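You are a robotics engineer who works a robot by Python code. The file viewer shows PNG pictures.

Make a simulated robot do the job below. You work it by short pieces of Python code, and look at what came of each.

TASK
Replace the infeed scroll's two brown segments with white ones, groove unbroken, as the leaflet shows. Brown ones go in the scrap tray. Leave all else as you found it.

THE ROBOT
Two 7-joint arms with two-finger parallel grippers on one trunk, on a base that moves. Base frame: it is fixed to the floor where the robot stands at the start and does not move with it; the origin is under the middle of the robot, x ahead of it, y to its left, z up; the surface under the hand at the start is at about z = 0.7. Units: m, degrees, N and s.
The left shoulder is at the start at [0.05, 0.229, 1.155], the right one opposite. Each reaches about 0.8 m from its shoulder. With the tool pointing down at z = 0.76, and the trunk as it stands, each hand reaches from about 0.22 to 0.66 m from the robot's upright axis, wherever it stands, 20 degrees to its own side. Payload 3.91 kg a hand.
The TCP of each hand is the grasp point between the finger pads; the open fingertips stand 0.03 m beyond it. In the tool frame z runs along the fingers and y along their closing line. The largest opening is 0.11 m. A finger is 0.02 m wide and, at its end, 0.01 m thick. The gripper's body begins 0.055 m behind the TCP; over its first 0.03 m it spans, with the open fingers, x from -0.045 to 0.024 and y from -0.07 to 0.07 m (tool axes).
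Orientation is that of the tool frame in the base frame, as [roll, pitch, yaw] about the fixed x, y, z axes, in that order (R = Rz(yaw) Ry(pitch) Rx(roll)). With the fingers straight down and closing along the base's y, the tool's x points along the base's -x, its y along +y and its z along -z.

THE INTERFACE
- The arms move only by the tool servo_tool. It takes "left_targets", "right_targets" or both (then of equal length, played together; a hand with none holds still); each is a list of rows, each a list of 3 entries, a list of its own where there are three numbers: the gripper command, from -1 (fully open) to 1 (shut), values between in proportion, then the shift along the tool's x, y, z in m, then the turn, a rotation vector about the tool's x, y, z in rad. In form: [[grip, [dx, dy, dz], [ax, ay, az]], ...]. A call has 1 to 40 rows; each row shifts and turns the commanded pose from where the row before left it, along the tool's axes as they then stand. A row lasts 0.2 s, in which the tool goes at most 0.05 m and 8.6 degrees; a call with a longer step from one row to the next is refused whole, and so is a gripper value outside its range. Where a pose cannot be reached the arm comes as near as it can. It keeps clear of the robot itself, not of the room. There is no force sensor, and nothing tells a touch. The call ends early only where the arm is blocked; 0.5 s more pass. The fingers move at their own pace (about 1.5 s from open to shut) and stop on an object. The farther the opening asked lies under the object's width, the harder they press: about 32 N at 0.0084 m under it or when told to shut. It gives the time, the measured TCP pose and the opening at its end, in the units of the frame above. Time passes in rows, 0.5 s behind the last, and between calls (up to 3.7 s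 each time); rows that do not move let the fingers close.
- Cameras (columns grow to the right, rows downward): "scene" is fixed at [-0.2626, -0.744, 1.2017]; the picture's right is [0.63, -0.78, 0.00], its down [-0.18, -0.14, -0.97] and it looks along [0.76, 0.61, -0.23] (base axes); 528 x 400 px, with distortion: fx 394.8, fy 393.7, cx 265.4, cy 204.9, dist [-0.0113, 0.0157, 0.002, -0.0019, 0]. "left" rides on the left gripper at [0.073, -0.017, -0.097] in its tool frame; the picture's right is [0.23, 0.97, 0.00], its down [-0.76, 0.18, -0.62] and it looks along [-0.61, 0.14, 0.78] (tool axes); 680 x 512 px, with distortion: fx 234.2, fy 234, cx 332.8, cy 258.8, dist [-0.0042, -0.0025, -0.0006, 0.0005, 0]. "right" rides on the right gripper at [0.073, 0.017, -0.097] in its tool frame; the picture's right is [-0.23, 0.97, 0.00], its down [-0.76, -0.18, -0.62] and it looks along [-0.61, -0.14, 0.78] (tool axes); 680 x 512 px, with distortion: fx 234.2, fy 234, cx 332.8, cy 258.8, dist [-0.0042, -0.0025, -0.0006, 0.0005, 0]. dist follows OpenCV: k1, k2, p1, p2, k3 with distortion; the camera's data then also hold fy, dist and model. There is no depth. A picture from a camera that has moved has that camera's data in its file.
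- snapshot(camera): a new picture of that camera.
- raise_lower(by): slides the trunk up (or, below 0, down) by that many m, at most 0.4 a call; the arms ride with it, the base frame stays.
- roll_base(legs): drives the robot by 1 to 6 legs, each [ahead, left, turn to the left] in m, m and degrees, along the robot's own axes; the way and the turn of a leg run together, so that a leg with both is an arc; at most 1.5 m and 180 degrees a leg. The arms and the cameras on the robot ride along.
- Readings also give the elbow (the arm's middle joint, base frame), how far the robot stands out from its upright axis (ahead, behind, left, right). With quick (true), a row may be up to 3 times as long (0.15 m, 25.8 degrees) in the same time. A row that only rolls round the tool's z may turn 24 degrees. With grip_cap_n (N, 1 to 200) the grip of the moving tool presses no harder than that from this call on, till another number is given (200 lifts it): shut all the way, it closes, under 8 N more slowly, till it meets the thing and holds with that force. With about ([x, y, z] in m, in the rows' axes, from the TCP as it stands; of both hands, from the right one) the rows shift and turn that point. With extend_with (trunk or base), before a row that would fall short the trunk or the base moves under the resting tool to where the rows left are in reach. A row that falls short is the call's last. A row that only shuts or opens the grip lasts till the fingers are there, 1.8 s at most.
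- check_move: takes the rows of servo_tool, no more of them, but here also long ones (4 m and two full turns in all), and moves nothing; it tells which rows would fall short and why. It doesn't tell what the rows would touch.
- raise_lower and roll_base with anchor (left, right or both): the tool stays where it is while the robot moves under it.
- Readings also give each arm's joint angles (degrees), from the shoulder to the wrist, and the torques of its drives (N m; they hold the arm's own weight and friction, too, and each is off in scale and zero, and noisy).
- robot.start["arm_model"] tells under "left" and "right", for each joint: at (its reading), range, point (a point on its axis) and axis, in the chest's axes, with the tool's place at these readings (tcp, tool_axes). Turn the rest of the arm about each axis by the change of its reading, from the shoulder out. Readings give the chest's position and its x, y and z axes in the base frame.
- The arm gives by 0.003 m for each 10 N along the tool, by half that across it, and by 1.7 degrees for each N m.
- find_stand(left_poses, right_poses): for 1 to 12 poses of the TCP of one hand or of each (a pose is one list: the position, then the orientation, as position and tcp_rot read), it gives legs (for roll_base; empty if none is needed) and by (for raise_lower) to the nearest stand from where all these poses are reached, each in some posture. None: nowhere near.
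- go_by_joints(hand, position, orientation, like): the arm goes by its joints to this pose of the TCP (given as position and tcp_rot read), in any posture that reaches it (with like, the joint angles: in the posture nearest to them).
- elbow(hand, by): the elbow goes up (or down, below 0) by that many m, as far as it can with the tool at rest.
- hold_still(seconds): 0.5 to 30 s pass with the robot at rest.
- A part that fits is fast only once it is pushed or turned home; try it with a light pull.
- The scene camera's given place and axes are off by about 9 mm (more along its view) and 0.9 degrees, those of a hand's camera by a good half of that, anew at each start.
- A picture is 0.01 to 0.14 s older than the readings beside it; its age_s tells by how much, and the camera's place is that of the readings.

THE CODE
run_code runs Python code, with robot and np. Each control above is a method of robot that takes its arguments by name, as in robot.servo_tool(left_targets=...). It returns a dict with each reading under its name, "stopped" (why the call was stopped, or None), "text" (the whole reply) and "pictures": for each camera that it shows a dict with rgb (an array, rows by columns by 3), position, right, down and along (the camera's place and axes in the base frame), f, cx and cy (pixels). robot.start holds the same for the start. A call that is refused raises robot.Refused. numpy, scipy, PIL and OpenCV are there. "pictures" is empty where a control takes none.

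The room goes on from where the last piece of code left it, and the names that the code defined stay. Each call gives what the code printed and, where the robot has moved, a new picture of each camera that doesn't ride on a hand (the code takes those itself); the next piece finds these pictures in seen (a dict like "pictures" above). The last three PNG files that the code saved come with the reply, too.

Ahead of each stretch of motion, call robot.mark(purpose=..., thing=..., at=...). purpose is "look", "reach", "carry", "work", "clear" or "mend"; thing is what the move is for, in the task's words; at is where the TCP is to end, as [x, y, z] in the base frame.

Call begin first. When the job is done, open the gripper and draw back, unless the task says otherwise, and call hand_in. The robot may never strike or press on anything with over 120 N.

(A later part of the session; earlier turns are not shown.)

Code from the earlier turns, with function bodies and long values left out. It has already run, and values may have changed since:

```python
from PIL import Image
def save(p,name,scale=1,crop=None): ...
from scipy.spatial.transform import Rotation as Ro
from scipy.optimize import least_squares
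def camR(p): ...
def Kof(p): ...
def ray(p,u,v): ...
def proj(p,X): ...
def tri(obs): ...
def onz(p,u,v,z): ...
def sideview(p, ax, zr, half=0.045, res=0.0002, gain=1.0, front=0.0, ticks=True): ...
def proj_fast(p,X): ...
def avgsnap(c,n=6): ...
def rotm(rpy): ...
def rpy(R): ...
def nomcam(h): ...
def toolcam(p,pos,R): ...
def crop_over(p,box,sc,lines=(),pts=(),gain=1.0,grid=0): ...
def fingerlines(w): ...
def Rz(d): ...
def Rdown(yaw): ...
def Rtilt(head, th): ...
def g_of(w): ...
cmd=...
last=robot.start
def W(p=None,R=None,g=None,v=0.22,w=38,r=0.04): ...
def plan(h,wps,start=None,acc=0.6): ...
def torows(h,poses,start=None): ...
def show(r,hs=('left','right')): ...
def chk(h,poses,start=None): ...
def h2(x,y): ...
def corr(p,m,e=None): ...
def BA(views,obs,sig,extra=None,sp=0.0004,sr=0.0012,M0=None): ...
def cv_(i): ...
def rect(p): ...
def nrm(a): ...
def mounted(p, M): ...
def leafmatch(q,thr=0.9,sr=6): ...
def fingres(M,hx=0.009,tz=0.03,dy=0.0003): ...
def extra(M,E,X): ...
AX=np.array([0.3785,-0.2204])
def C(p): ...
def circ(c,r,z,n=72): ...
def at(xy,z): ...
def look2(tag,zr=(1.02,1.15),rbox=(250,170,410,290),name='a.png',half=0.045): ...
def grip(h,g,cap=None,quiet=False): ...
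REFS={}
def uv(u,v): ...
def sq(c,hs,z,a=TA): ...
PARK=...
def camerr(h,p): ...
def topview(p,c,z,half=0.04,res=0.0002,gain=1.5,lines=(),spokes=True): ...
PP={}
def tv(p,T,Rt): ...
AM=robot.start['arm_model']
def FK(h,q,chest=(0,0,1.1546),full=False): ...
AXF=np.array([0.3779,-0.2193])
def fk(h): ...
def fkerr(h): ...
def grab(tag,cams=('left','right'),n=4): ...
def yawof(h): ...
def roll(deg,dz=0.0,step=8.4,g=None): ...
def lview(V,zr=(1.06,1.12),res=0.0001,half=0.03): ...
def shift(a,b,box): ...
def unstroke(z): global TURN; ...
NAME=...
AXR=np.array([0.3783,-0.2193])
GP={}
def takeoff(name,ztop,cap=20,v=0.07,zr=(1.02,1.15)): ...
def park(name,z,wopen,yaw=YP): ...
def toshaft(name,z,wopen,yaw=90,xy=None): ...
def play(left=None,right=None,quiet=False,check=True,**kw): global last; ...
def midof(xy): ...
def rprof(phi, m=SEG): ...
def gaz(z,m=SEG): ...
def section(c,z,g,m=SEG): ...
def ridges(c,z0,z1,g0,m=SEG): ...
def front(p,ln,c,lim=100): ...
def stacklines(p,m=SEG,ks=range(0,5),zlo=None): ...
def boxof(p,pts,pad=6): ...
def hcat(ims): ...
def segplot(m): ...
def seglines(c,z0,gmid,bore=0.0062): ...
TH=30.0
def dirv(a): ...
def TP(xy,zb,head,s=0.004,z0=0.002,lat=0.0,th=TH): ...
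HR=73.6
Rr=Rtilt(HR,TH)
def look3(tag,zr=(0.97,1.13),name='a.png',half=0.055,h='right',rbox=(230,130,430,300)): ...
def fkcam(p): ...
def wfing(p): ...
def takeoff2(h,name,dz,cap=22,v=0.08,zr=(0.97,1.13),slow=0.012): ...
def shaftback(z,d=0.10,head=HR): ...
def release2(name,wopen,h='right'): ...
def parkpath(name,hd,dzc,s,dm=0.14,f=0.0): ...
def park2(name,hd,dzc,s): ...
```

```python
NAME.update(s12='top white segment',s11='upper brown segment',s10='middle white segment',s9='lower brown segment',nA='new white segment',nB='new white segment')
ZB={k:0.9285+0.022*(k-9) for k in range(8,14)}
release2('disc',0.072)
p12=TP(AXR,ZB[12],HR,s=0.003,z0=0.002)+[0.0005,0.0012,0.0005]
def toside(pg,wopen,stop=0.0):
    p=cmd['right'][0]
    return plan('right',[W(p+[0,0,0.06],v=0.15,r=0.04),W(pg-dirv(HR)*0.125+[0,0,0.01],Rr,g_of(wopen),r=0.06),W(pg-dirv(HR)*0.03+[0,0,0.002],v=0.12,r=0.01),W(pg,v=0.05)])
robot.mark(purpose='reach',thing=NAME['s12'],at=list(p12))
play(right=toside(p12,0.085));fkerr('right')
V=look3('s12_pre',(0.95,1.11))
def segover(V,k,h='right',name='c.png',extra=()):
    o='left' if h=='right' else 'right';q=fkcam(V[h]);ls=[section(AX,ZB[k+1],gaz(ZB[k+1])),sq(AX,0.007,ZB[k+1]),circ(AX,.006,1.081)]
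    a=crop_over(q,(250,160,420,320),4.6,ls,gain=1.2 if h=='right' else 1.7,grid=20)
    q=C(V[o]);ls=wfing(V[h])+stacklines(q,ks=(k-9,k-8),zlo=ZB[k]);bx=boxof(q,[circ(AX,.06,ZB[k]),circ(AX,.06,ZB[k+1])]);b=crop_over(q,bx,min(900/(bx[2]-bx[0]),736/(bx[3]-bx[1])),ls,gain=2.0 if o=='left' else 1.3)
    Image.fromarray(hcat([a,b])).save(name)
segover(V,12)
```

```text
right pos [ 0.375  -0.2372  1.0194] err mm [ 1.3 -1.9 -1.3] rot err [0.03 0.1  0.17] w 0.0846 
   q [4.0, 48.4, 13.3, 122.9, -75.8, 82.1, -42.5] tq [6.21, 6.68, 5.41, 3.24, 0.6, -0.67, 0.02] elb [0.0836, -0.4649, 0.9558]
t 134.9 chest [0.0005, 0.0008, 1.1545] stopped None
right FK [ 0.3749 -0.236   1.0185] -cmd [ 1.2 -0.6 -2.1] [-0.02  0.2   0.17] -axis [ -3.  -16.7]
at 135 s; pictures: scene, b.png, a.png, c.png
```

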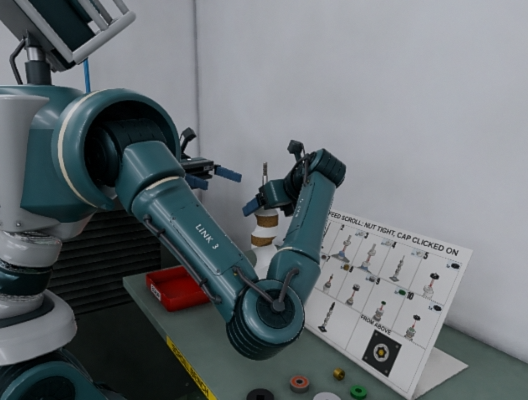

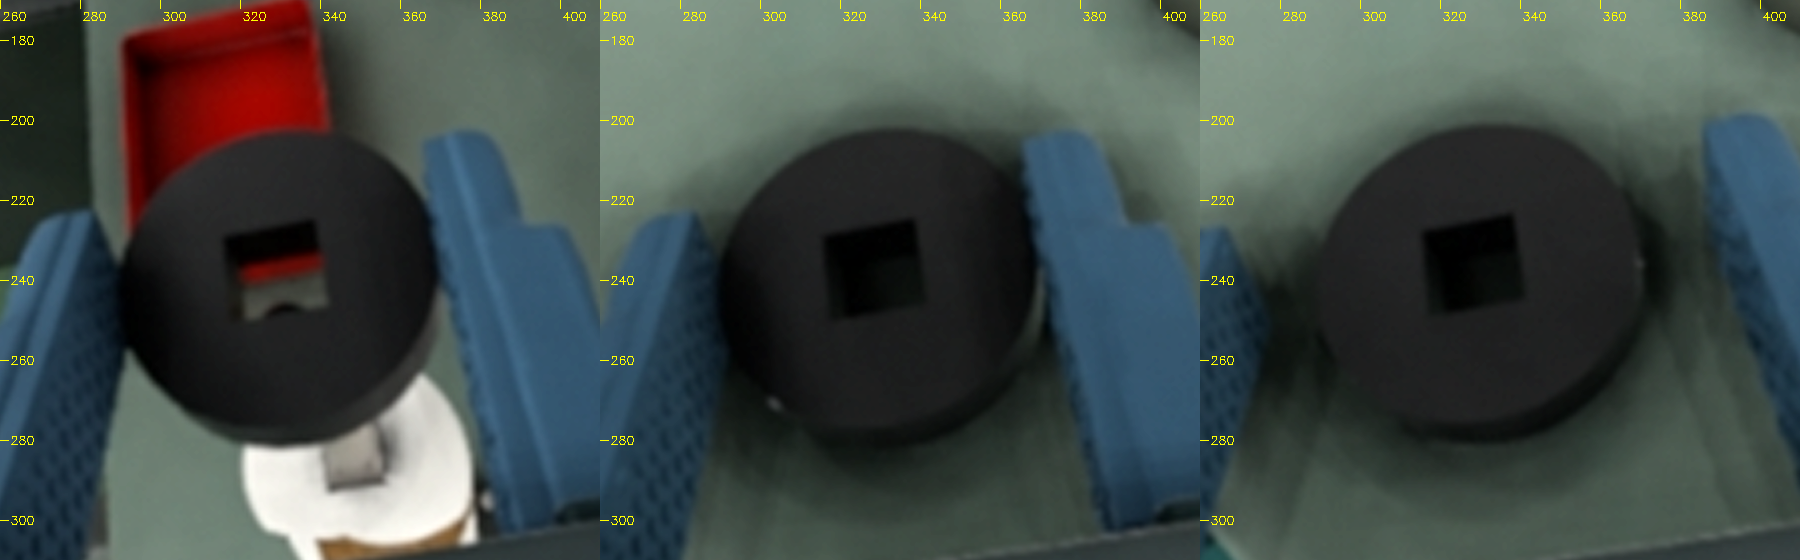

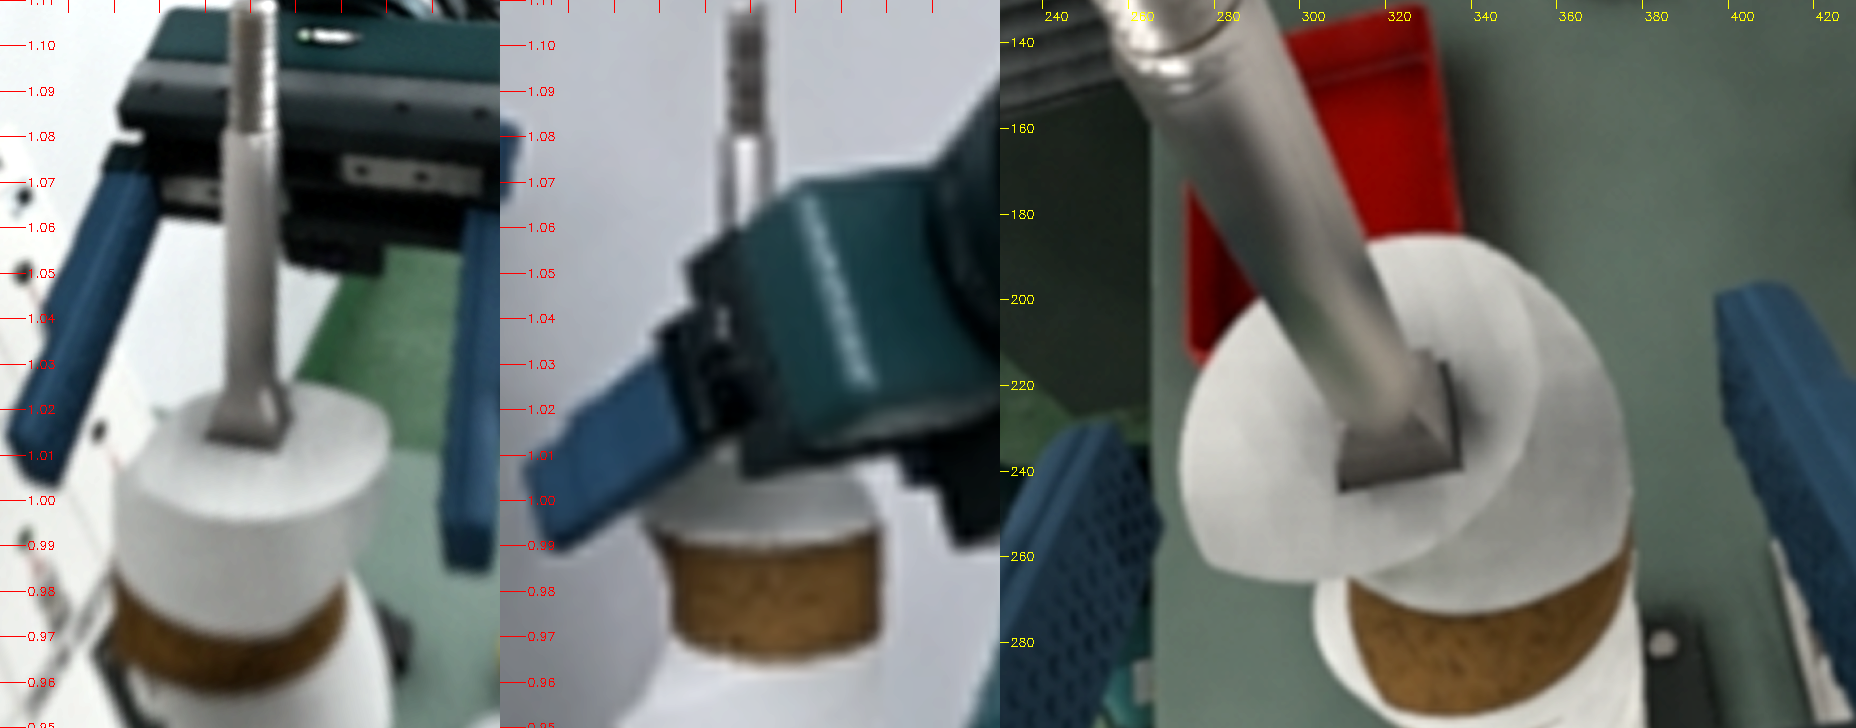

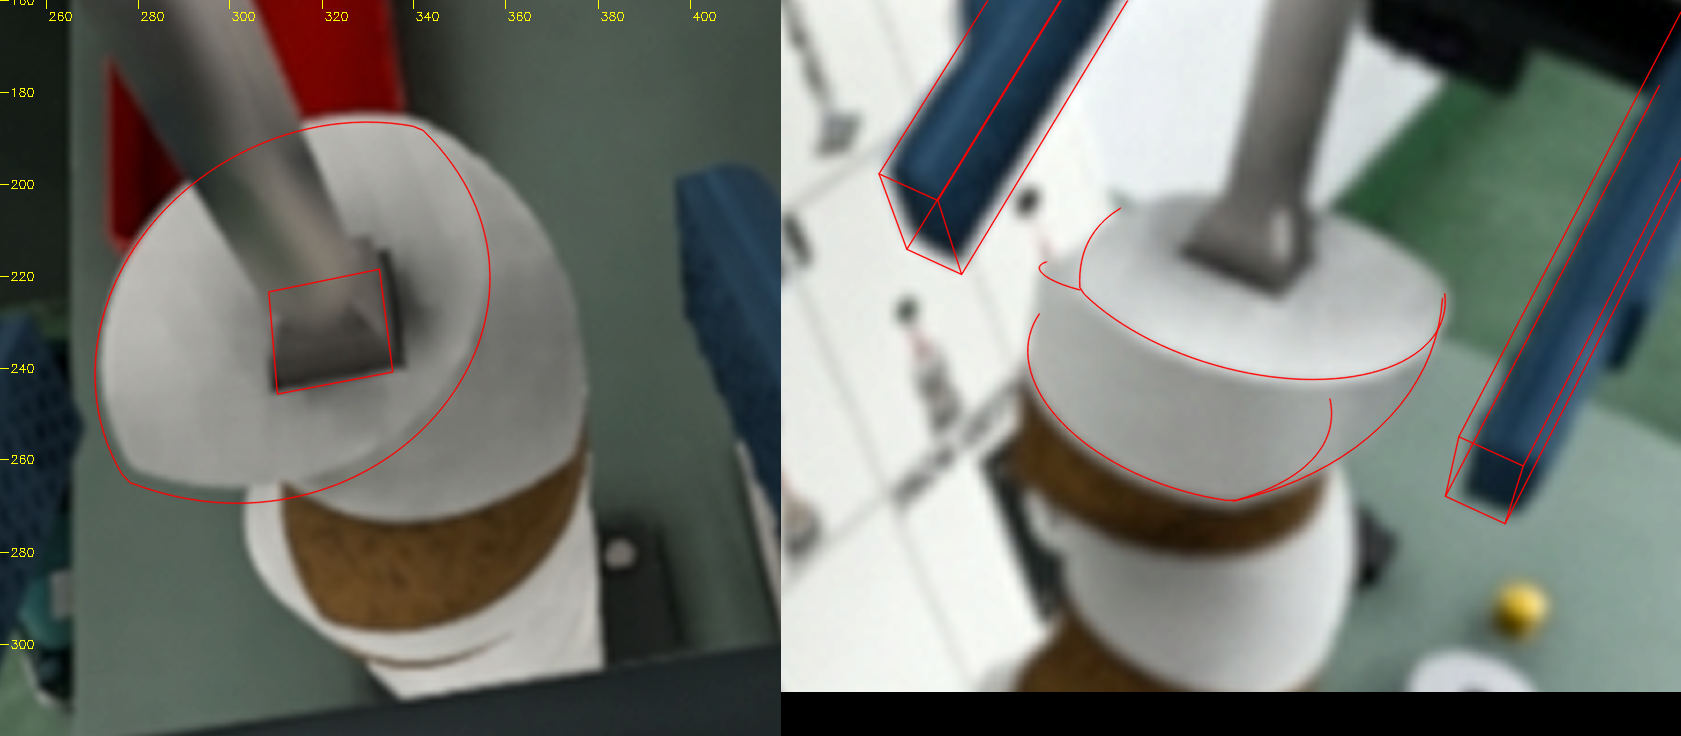

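```python
play(right=[(cmd['right'][0]+dirv(HR+90)*0.0008+[0,0,0.0008],Rr,g_of(0.072))],quiet=True)
takeoff2('right','s12',0.128,cap=25,zr=(0.98,1.13),slow=0.03)
```

```text
right pos [ 0.3735 -0.2364  1.0196] err mm [ 0.5 -1.3 -1.9] rot err [0.04 0.14 0.36] w 0.0583 
   q [4.2, 48.5, 13.3, 123.0, -75.5, 82.2, -42.4] tq [7.15, 7.68, 5.56, 2.09, 0.2, -0.87, 0.06] elb [0.0836, -0.4649, 0.9558]
t 136.7 chest [0.0003, 0.0009, 1.1545] stopped None
right FK [ 0.374  -0.2353  1.0202] -cmd [ 1.  -0.2 -1.2] [0.05 0.16 0.41] -axis [ -3.9 -16. ]
right pos [ 0.372  -0.2368  1.1516] err mm [-1.  -1.7  2.1] rot err [ 0.04 -0.22 -0.05] w 0.0 
   q [29.2, 58.9, 7.6, 121.4, -63.9, 84.5, -25.5] tq [8.12, 6.44, 4.96, 0.56, 0.45, -0.72, 0.1] elb [0.1444, -0.4954, 1.0259]
t 139.4 chest [-0.0013, 0.0001, 1.1563] stopped None
right FK [ 0.371  -0.2369  1.1514] -cmd [-2.  -1.8  2. ] [ 0.03 -0.18 -0.14] -axis [ -6.9 -17.6]
at 139 s; pictures: scene, a.png, b.png
```

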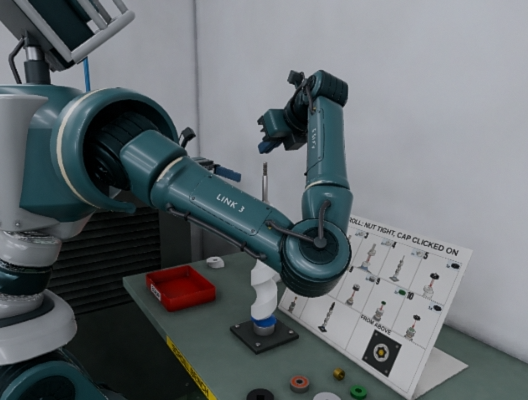

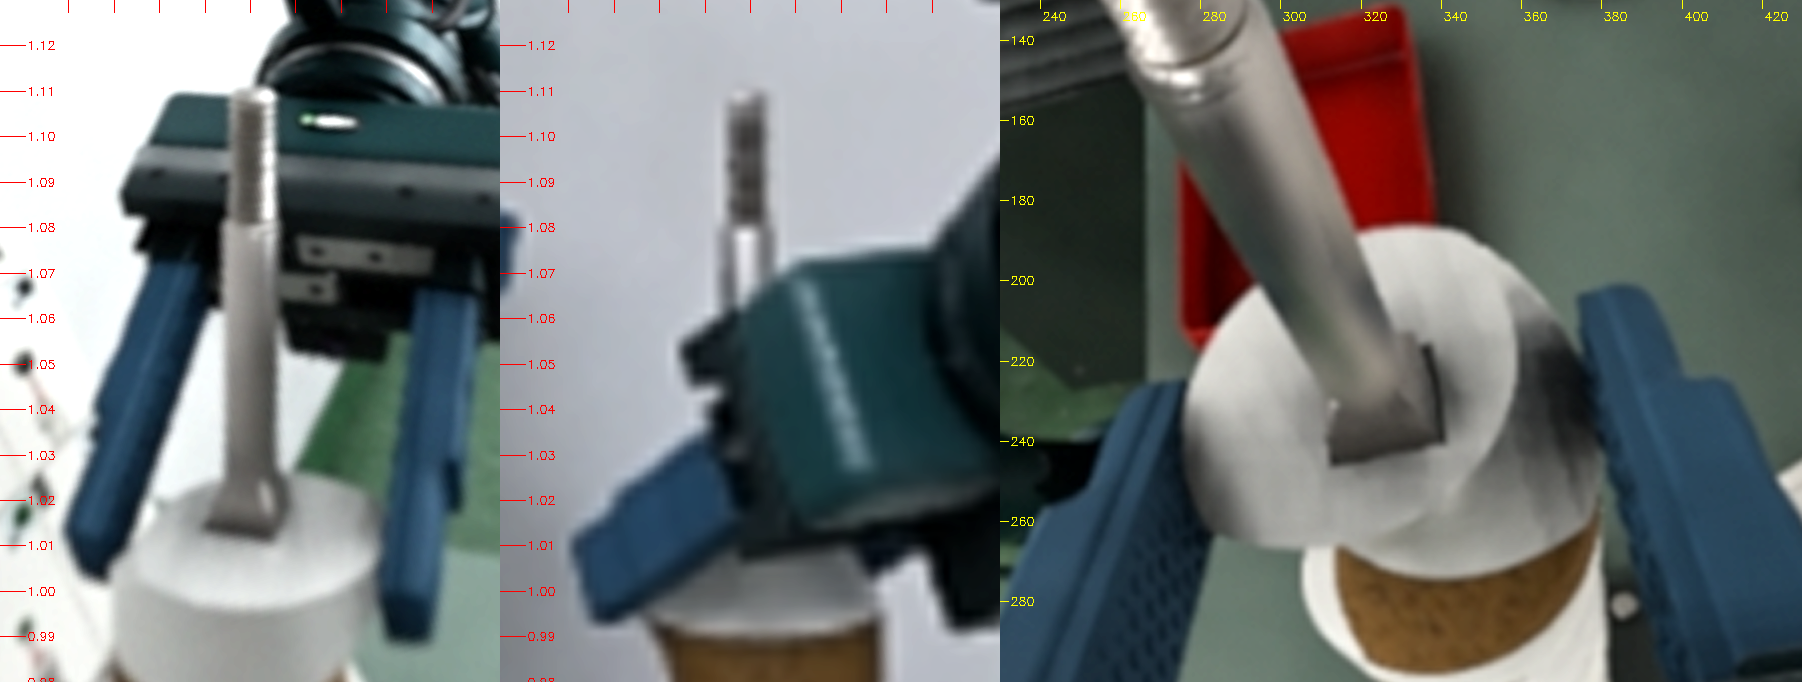

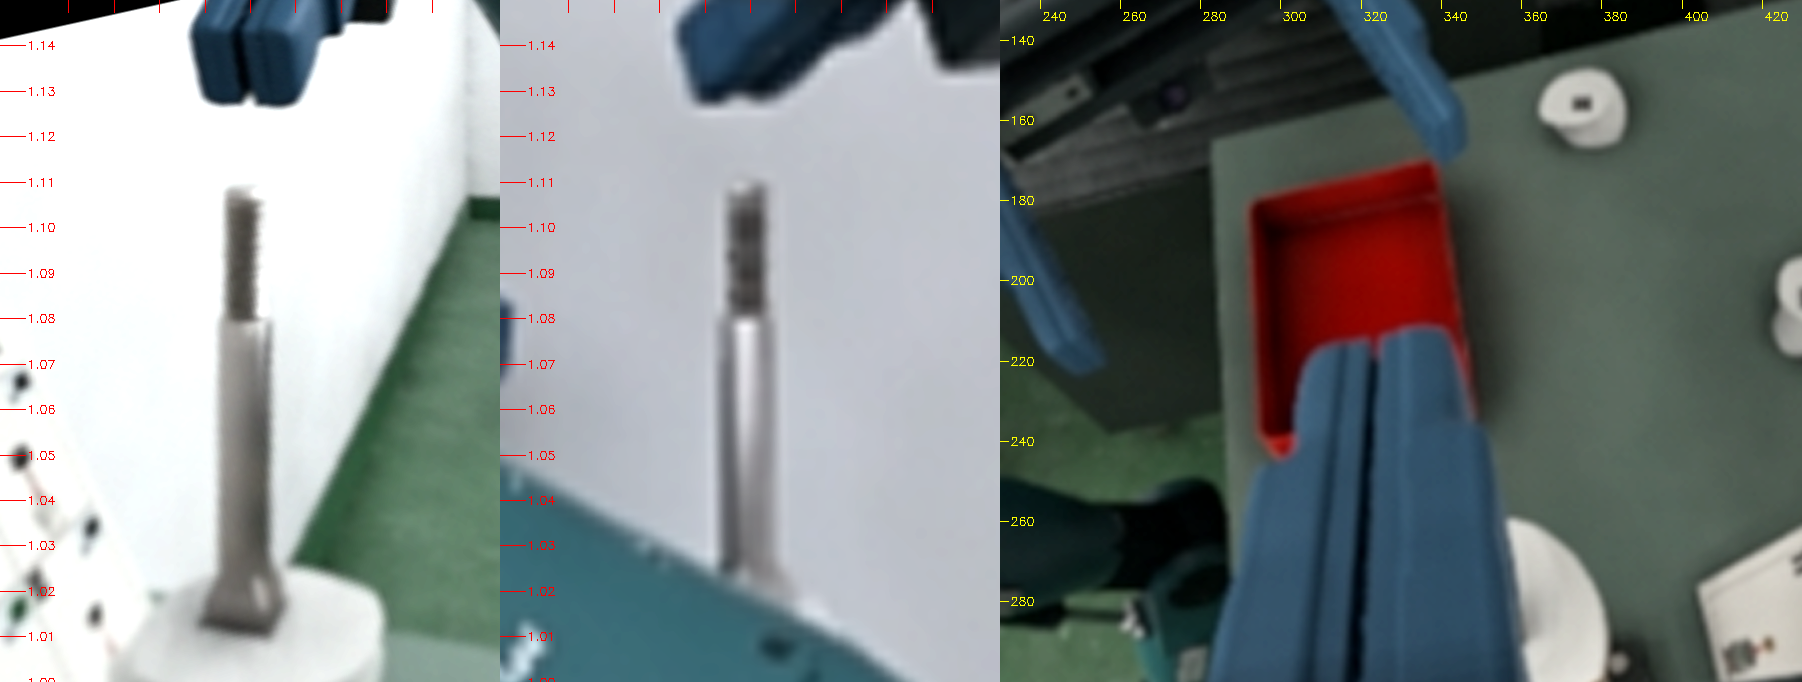

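```python
Vs=REFS['s12_off']
q=C(Vs['left']);ls=stacklines(q,ks=(2,3,4),zlo=ZB[11]);bx=boxof(q,[circ(AX,.04,ZB[11]),circ(AX,.04,1.04)])
Image.fromarray(hcat([crop_over(C(x['left']),bx,9,ls,gain=1.9) for x in(REFS['disc_off'],Vs)])).save('a.png')
def IKs(h,T,Rt,chest=(0,0,1.1546),n=14,seed=0,q0=None):
    m=AM[h];lo,hi=np.array(m['range']).T;rg=np.random.default_rng(seed);best=None;mid=(lo+hi)/2;hw=(hi-lo)/2
    for i in range(n):
        x0=np.array(q0) if (q0 is not None and i==0) else mid+hw*rg.uniform(-.7,.7,7)
        def f(q):
            a,b=FK(h,q,np.array(chest));return np.r_[(a-T)*1000,Ro.from_matrix(b@Rt.T).as_rotvec()*200,((q-mid)/hw)**5*1.0]
        s=least_squares(f,np.clip(x0,lo+.1,hi-.1),bounds=(lo,hi),max_nfev=50);e=np.linalg.norm(s.fun[:6]);mg=np.min(np.minimum(s.x-lo,hi-s.x))
        sc=(e>2)*1000+e*0.1-mg
        if best is None or sc<best[0]: best=(sc,e,mg,s.x)
    return best
for h,hds in(('right',(118.6,133.6,148.6,163.6,-16.4)),('left',(-16.4,-31.4,-46.4))):
    for hd in hds:
        for zb in(ZB[10],1.12):
            b=IKs(h,TP(AXR,zb,hd),Rtilt(hd,TH),n=5);pts=FK(h,b[3],full=True)[2]
            print(h,hd,round(zb,2),'err',round(b[1],1),'margin',round(b[2]),np.round(b[3]),'elbow',np.round(pts[3],2),'wrist',np.round(pts[5],2))
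```

```text
right 118.6 0.95 err 0.0 margin 30 [ 80.  65. -91.  93. -35.  85. -99.] elbow [ 0.2  -0.5   1.13] wrist [ 0.47 -0.38  1.07]
right 118.6 1.12 err 0.0 margin 18 [ 92.  64. -77.  93. -28.  97. -77.] elbow [ 0.2  -0.5   1.16] wrist [ 0.47 -0.38  1.24]
right 133.6 0.95 err 0.0 margin 20 [  89.   56. -104.   85.  -32.   95. -110.] elbow [ 0.24 -0.47  1.15] wrist [ 0.5  -0.35  1.07]
right 133.6 1.12 err 0.0 margin 10 [ 112.   55. -107.   85.  -18.  105.  -96.] elbow [ 0.23 -0.47  1.22] wrist [ 0.5  -0.35  1.24]
right 148.6 0.95 err 0.1 margin 9 [  89.   48. -103.   78.  -35.  106. -117.] elbow [ 0.27 -0.45  1.14] wrist [ 0.53 -0.31  1.07]
right 148.6 1.12 err 0.0 margin 1 [ 117.   45. -118.   78.  -15.  114. -110.] elbow [ 0.26 -0.44  1.25] wrist [ 0.53 -0.31  1.24]
right 163.6 0.95 err 0.0 margin 6 [  99.   37. -122.   74.  -32.  109. -133.] elbow [ 0.31 -0.4   1.18] wrist [ 0.55 -0.27  1.07]
right 163.6 1.12 err 15.4 margin 0 [ 132.   29. -147.   78.   -8.  115. -137.] elbow [ 0.27 -0.37  1.33] wrist [ 0.54 -0.27  1.24]
right -16.4 0.95 err 35.4 margin 0 [  31.   40.  -59.  144.  -15. -115. -108.] elbow [ 0.19 -0.41  0.94] wrist [ 0.23 -0.14  1.06]
right -16.4 1.12 err 29.7 margin 0 [ 155.   42. -125.  144. -103.   84.  112.] elbow [ 0.16 -0.42  1.37] wrist [ 0.23 -0.15  1.26]
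left -16.4 0.95 err 0.0 margin 4 [  66.  -19.  -92.   97.    7. -101.  -93.] elbow [0.31 0.11 1.04] wrist [ 0.2  -0.17  1.07]
left -16.4 1.12 err 0.0 margin 4 [120. -19. -90.  97.  58. -89. -76.] elbow [0.3  0.11 1.3 ] wrist [ 0.2  -0.17  1.24]
left -31.4 0.95 err 0.0 margin 13 [ 68. -10. -92. 105.  10. -87. -99.] elbow [0.33 0.15 1.04] wrist [ 0.22 -0.12  1.07]
left -31.4 1.12 err 0.0 margin 13 [116. -10. -90. 105.  53. -77. -85.] elbow [0.32 0.16 1.29] wrist [ 0.22 -0.12  1.24]
left -46.4 0.95 err 0.0 margin 21 [  71.   -2.  -93.  109.   16.  -71. -107.] elbow [0.34 0.2  1.05] wrist [ 0.25 -0.09  1.07]
left -46.4 1.12 err 0.0 margin 21 [ 116.   -2.  -92.  109. -128.   60.   86.] elbow [0.33 0.2  1.29] wrist [ 0.25 -0.09  1.24]
at 139 s; pictures: a.png
```

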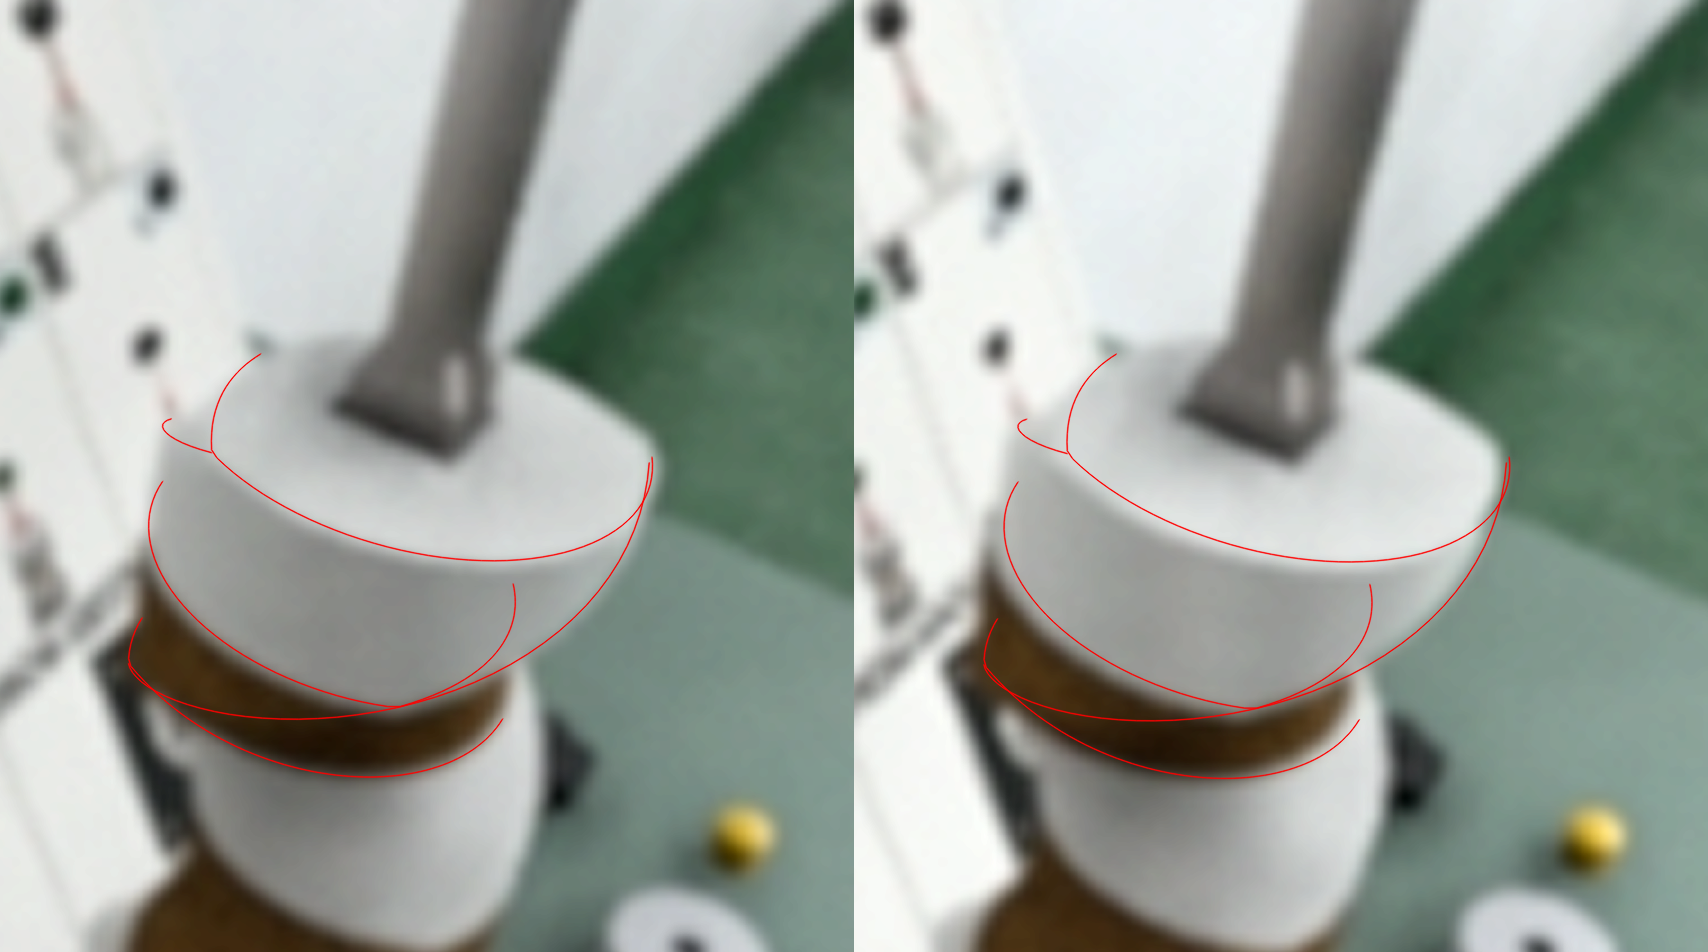

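```python
print(last['right_joint angles'],last['right_elbow'])
for hd in(135,145,152,158,163.6):
    Rh=Rtilt(hd,TH);pg=TP(AXR,ZB[12],hd);p=cmd['right'][0]
    pr=plan('right',[W(TP(AXR,1.125,hd),Rh,g_of(0.085),r=0.01),W(pg),W(TP(AXR,ZB[10],hd),r=0),W(TP(AXR,1.12,hd))])
    print(hd,len(pr),end=' ');chk('right',pr)
for hd in(-16.4,-25,-31):
    Rh=Rtilt(hd,TH)
    pl=plan('left',[W(TP(AXR,1.02,-55)-dirv(-55)*0.07,Rtilt(-55,TH)),W(TP(AXR,ZB[12],hd),Rh,r=0),W(TP(AXR,ZB[10],hd),r=0),W(TP(AXR,1.12,hd))])
    print('L',hd,len(pl),end=' ');chk('left',pl)
```

```text
[29.2, 58.9, 7.6, 121.4, -63.9, 84.5, -25.5] [0.1444, -0.4954, 1.0259]
135 18 every row is in reach
145 19 every row is in reach
152 20 every row is in reach
158 21 right hand would fall short: row 12 (row 12: joint 3, 6 at its end (1 is at the shoulder); short by 0.006 m and 3.0 degrees; the last pose is in reach with the trunk moved by 0.05 m; with extend_with the robot looks for a place from which the rows are in reach)
163.6 22 right hand would fall short: row 12, 13 (row 12: joint 3, 6 at its end (1 is at the shoulder); short by 0.002 m and 6.0 degrees; the last pose is in reach with the trunk moved by 0.05 m; with extend_with the robot looks for a place from which the rows are in reach)
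L -16.4 16 every row is in reach
L -25 15 every row is in reach
L -31 14 every row is in reach
at 139 s; pictures: scene
```

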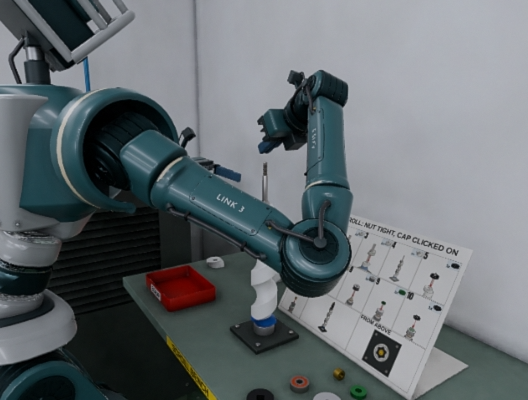

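```python
HW=152.0;Rw=Rtilt(HW,TH)
p12=TP(AXR,ZB[12],HW,s=0.008,z0=0.0025,lat=-0.004)
robot.mark(purpose='mend',thing=NAME['s12'],at=list(p12))
play(right=plan('right',[W(TP(AXR,1.122,120,s=0.004),Rtilt(120,TH),g_of(0.078),r=0.005),W(p12+[0,0,0.055],Rw,g_of(0.08),v=0.12),W(p12+[0,0,0.012],v=0.1),W(p12,v=0.04)]));fkerr('right')
V=look3('s12_pre2',(0.95,1.11));segover(V,12)
```

```text
right pos [ 0.3901 -0.2221  1.017 ] err mm [-1.5 -0.2 -3.7] rot err [ 0.18 -0.21  0.07] w 0.0798 
   q [86.3, 47.6, -92.5, 80.2, -37.2, 111.9, -111.0] tq [13.78, 0.5, 6.84, 0.73, 0.66, 0.15, 0.04] elb [0.2714, -0.4451, 1.1424]
t 142.9 chest [-0.0001, -0.0003, 1.1577] stopped None
right FK [ 0.3898 -0.2231  1.0175] -cmd [-1.8 -1.2 -3.2] [ 0.14 -0.2   0.2 ] -axis [11.9 -3.8]
at 143 s; pictures: scene, a.png, c.png
```

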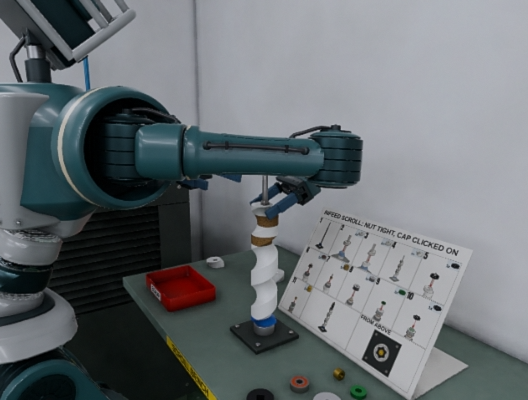

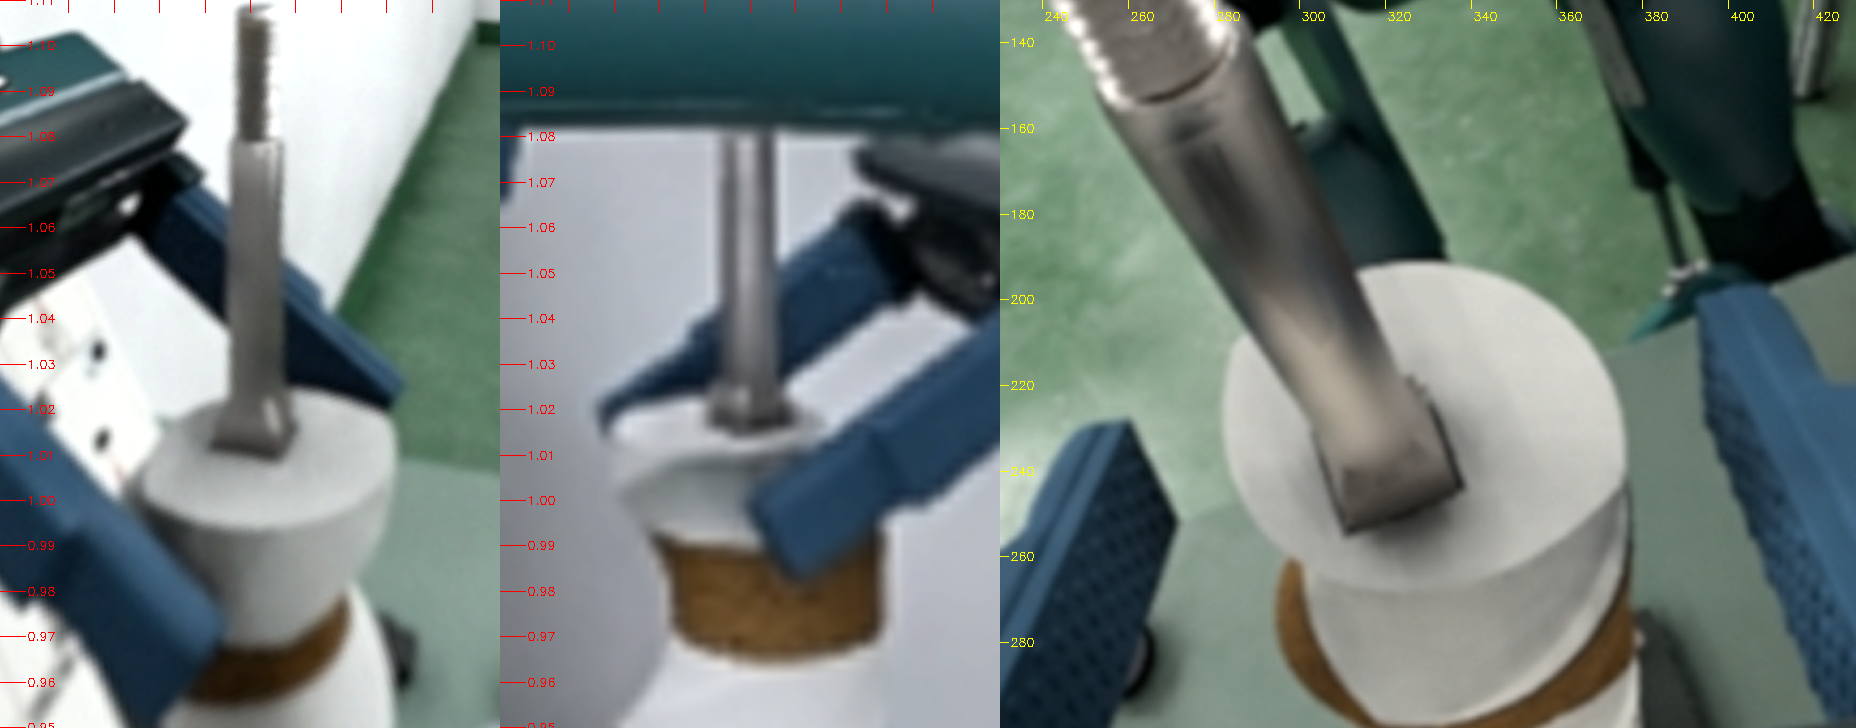

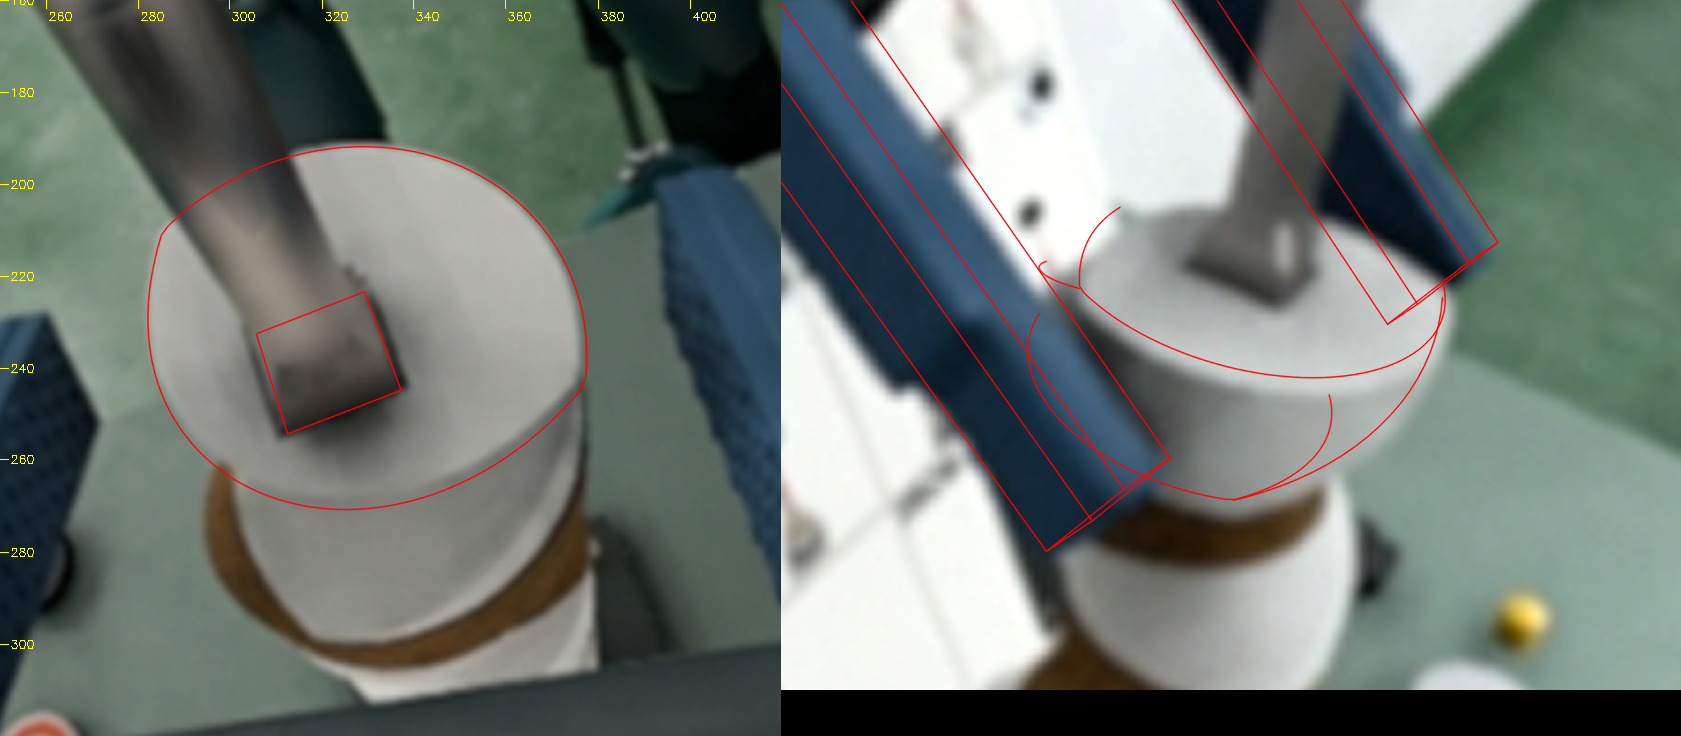

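```python
def rel(h,hd):
    T,Rt=fk(h);d=T[:2]-AXF;print('fwd %.1f lat %.1f z %.4f'%(d@dirv(hd)[:2]*1e3,d@dirv(hd+90)[:2]*1e3,T[2]))
play(right=[(cmd['right'][0]-dirv(HW+90)*0.0018+[0,0,0.0028],Rw,g_of(0.064))],quiet=True);rel('right',HW)
grip('right',1.0,30);rel('right',HW);GP['s12']=[np.array(cmd['right'][0]),Rw]
REFS['s12_on']=look3('s12_on',(0.95,1.11),name='a.png')
robot.mark(purpose='work',thing=NAME['s12'],at=list(cmd['right'][0]+[0,0,0.125]))
play(right=plan('right',[W(cmd['right'][0]+[0,0,0.010],v=0.025)]));rel('right',HW)
V=look3('s12_10',(0.95,1.11),name='b.png')
```

```text
fwd -13.5 lat -4.3 z 1.0210
right pos [ 0.3917 -0.2234  1.0207] err mm [-0.8 -3.1 -2.8] rot err [ 0.22 -0.23  0.08] w 0.05 
   q [86.6, 47.3, -92.2, 79.8, -36.9, 112.1, -110.6] tq [13.47, 0.56, 6.7, 0.43, 0.78, 0.25, 0.06] elb [0.2757, -0.4465, 1.1458]
t 144.8 chest [-0.0001, -0.0003, 1.1577] stopped None
fwd -13.6 lat -4.5 z 1.0214
right pos [ 0.3922 -0.2221  1.0324] err mm [-0.3 -1.8 -1.1] rot err [ 0.13 -0.18  0.15] w 0.0499 
   q [87.4, 47.4, -91.7, 80.1, -36.2, 112.8, -109.5] tq [14.23, 0.64, 7.23, 0.42, 0.91, 0.38, 0.1] elb [0.2772, -0.4452, 1.1475]
t 145.7 chest [-0.0001, -0.0003, 1.1577] stopped None
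fwd -13.2 lat -4.4 z 1.0309
at 146 s; pictures: scene, a.png, b.png
```

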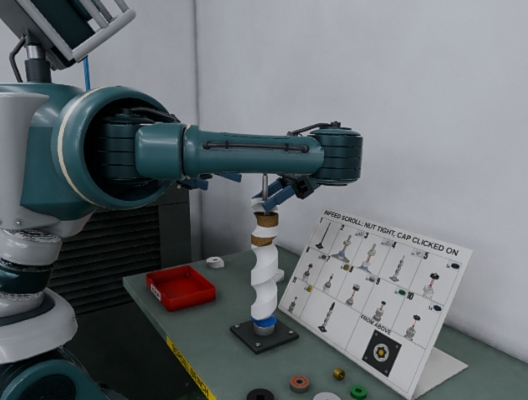

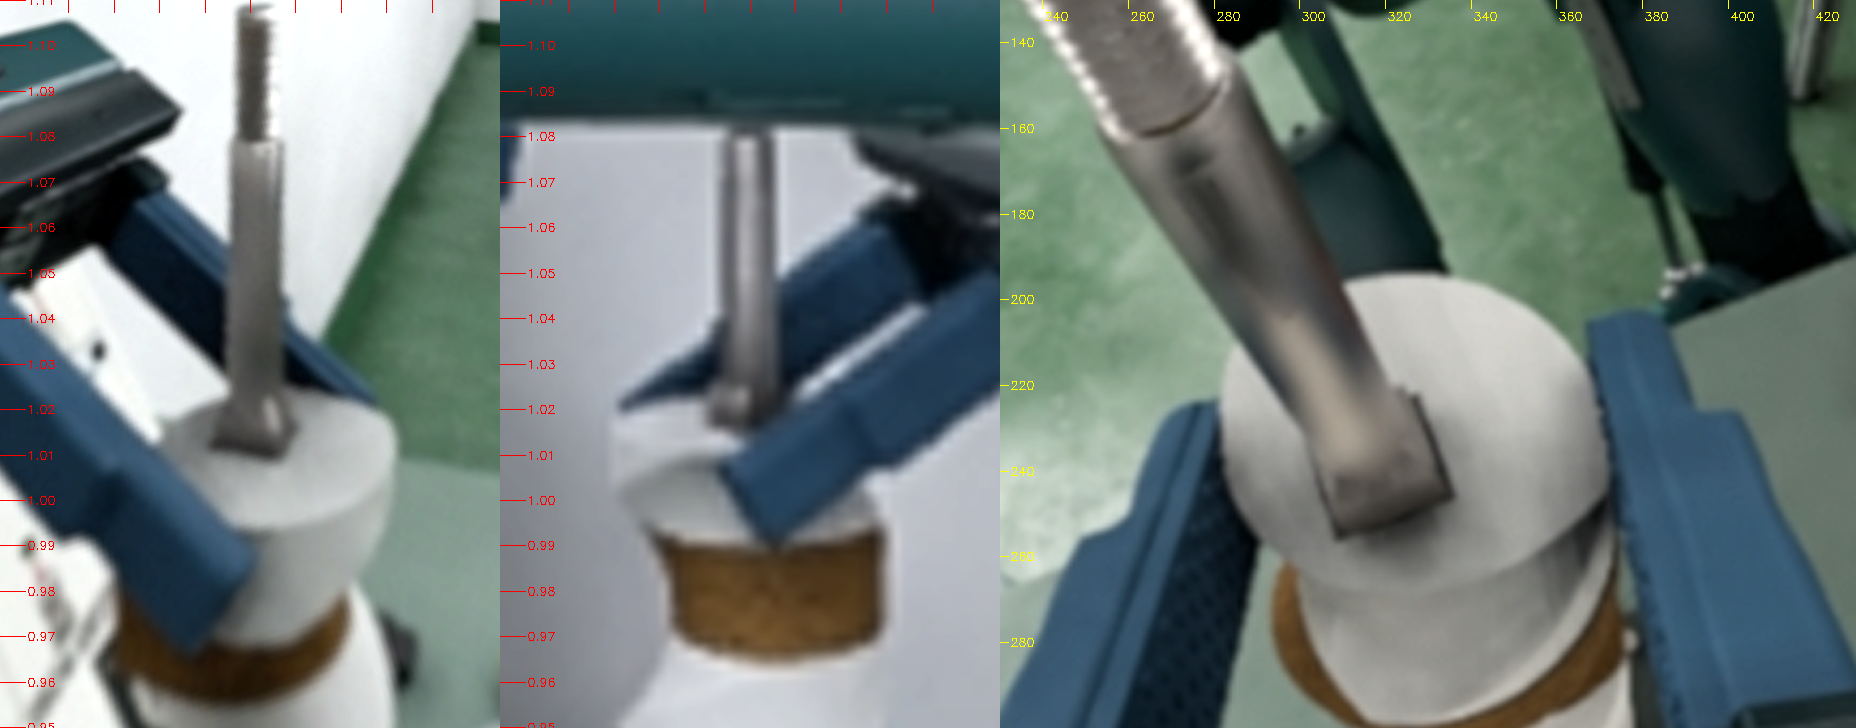

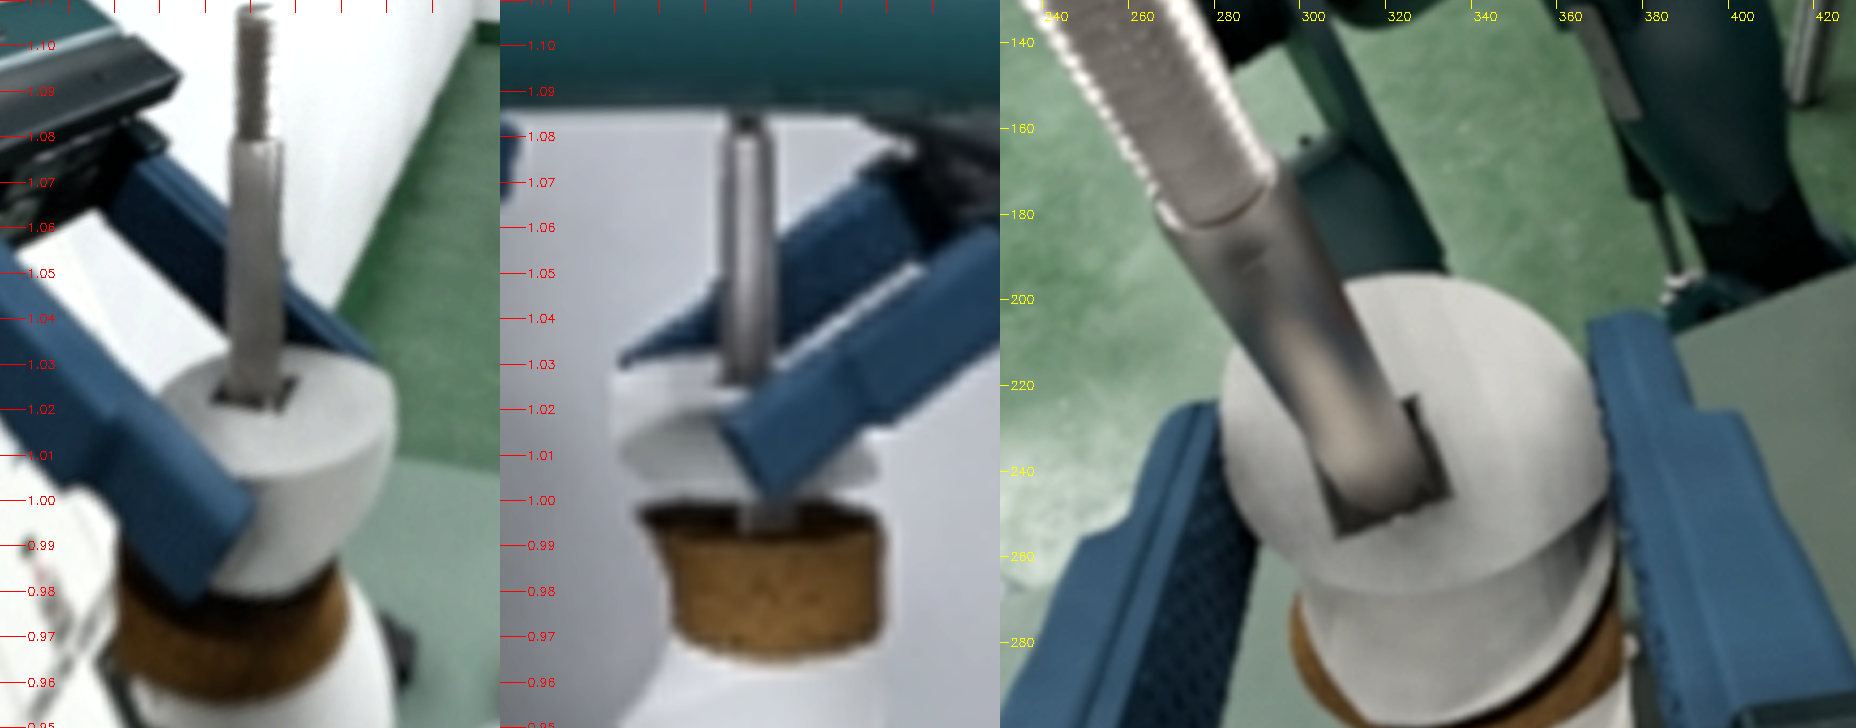

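```python
def inhand(a,b,h='right',box=(285,195,375,275)):
    x0,y0,x1,y1=box;return hcat([crop_over(x[h],(260,170,400,310),5,gain=1.3 if h=='right' else 1.8,grid=20) for x in(a,b)])
play(right=plan('right',[W(GP['s12'][0]+[0,0,0.06],v=0.06)]));rel('right',HW)
V=grab('s12_60',('right',));Image.fromarray(inhand(REFS['s12_on'],V)).save('a.png')
assert last['right_grip_width']>0.0488
play(right=plan('right',[W(GP['s12'][0]+[0,0,0.127],v=0.08)]));rel('right',HW)
REFS['s12_off']=look3('s12_off',(0.98,1.15),name='b.png')
```

```text
right pos [ 0.3926 -0.2222  1.0823] err mm [ 0.1 -1.9 -1.2] rot err [ 0.13 -0.18  0.15] w 0.0499 
   q [93.5, 47.5, -92.3, 80.1, -31.1, 115.5, -105.4] tq [14.2, -0.81, 7.18, -0.1, 0.91, 0.28, 0.07] elb [0.2732, -0.4434, 1.1763]
t 147.2 chest [-0.0005, -0.0005, 1.1605] stopped None
fwd -13.8 lat -3.6 z 1.0825
right pos [ 0.391  -0.2205  1.1497] err mm [-1.5 -0.2 -0.8] rot err [ 0.13 -0.18  0.15] w 0.0499 
   q [118.2, 42.7, -120.3, 78.0, -14.7, 115.1, -113.1] tq [13.11, -2.31, 6.7, -2.07, 0.83, 0.4, 0.09] elb [0.2684, -0.4266, 1.265]
t 148.6 chest [-0.0005, -0.0005, 1.1605] stopped None
fwd -13.1 lat -4.5 z 1.1496
at 149 s; pictures: scene, a.png, b.png
```

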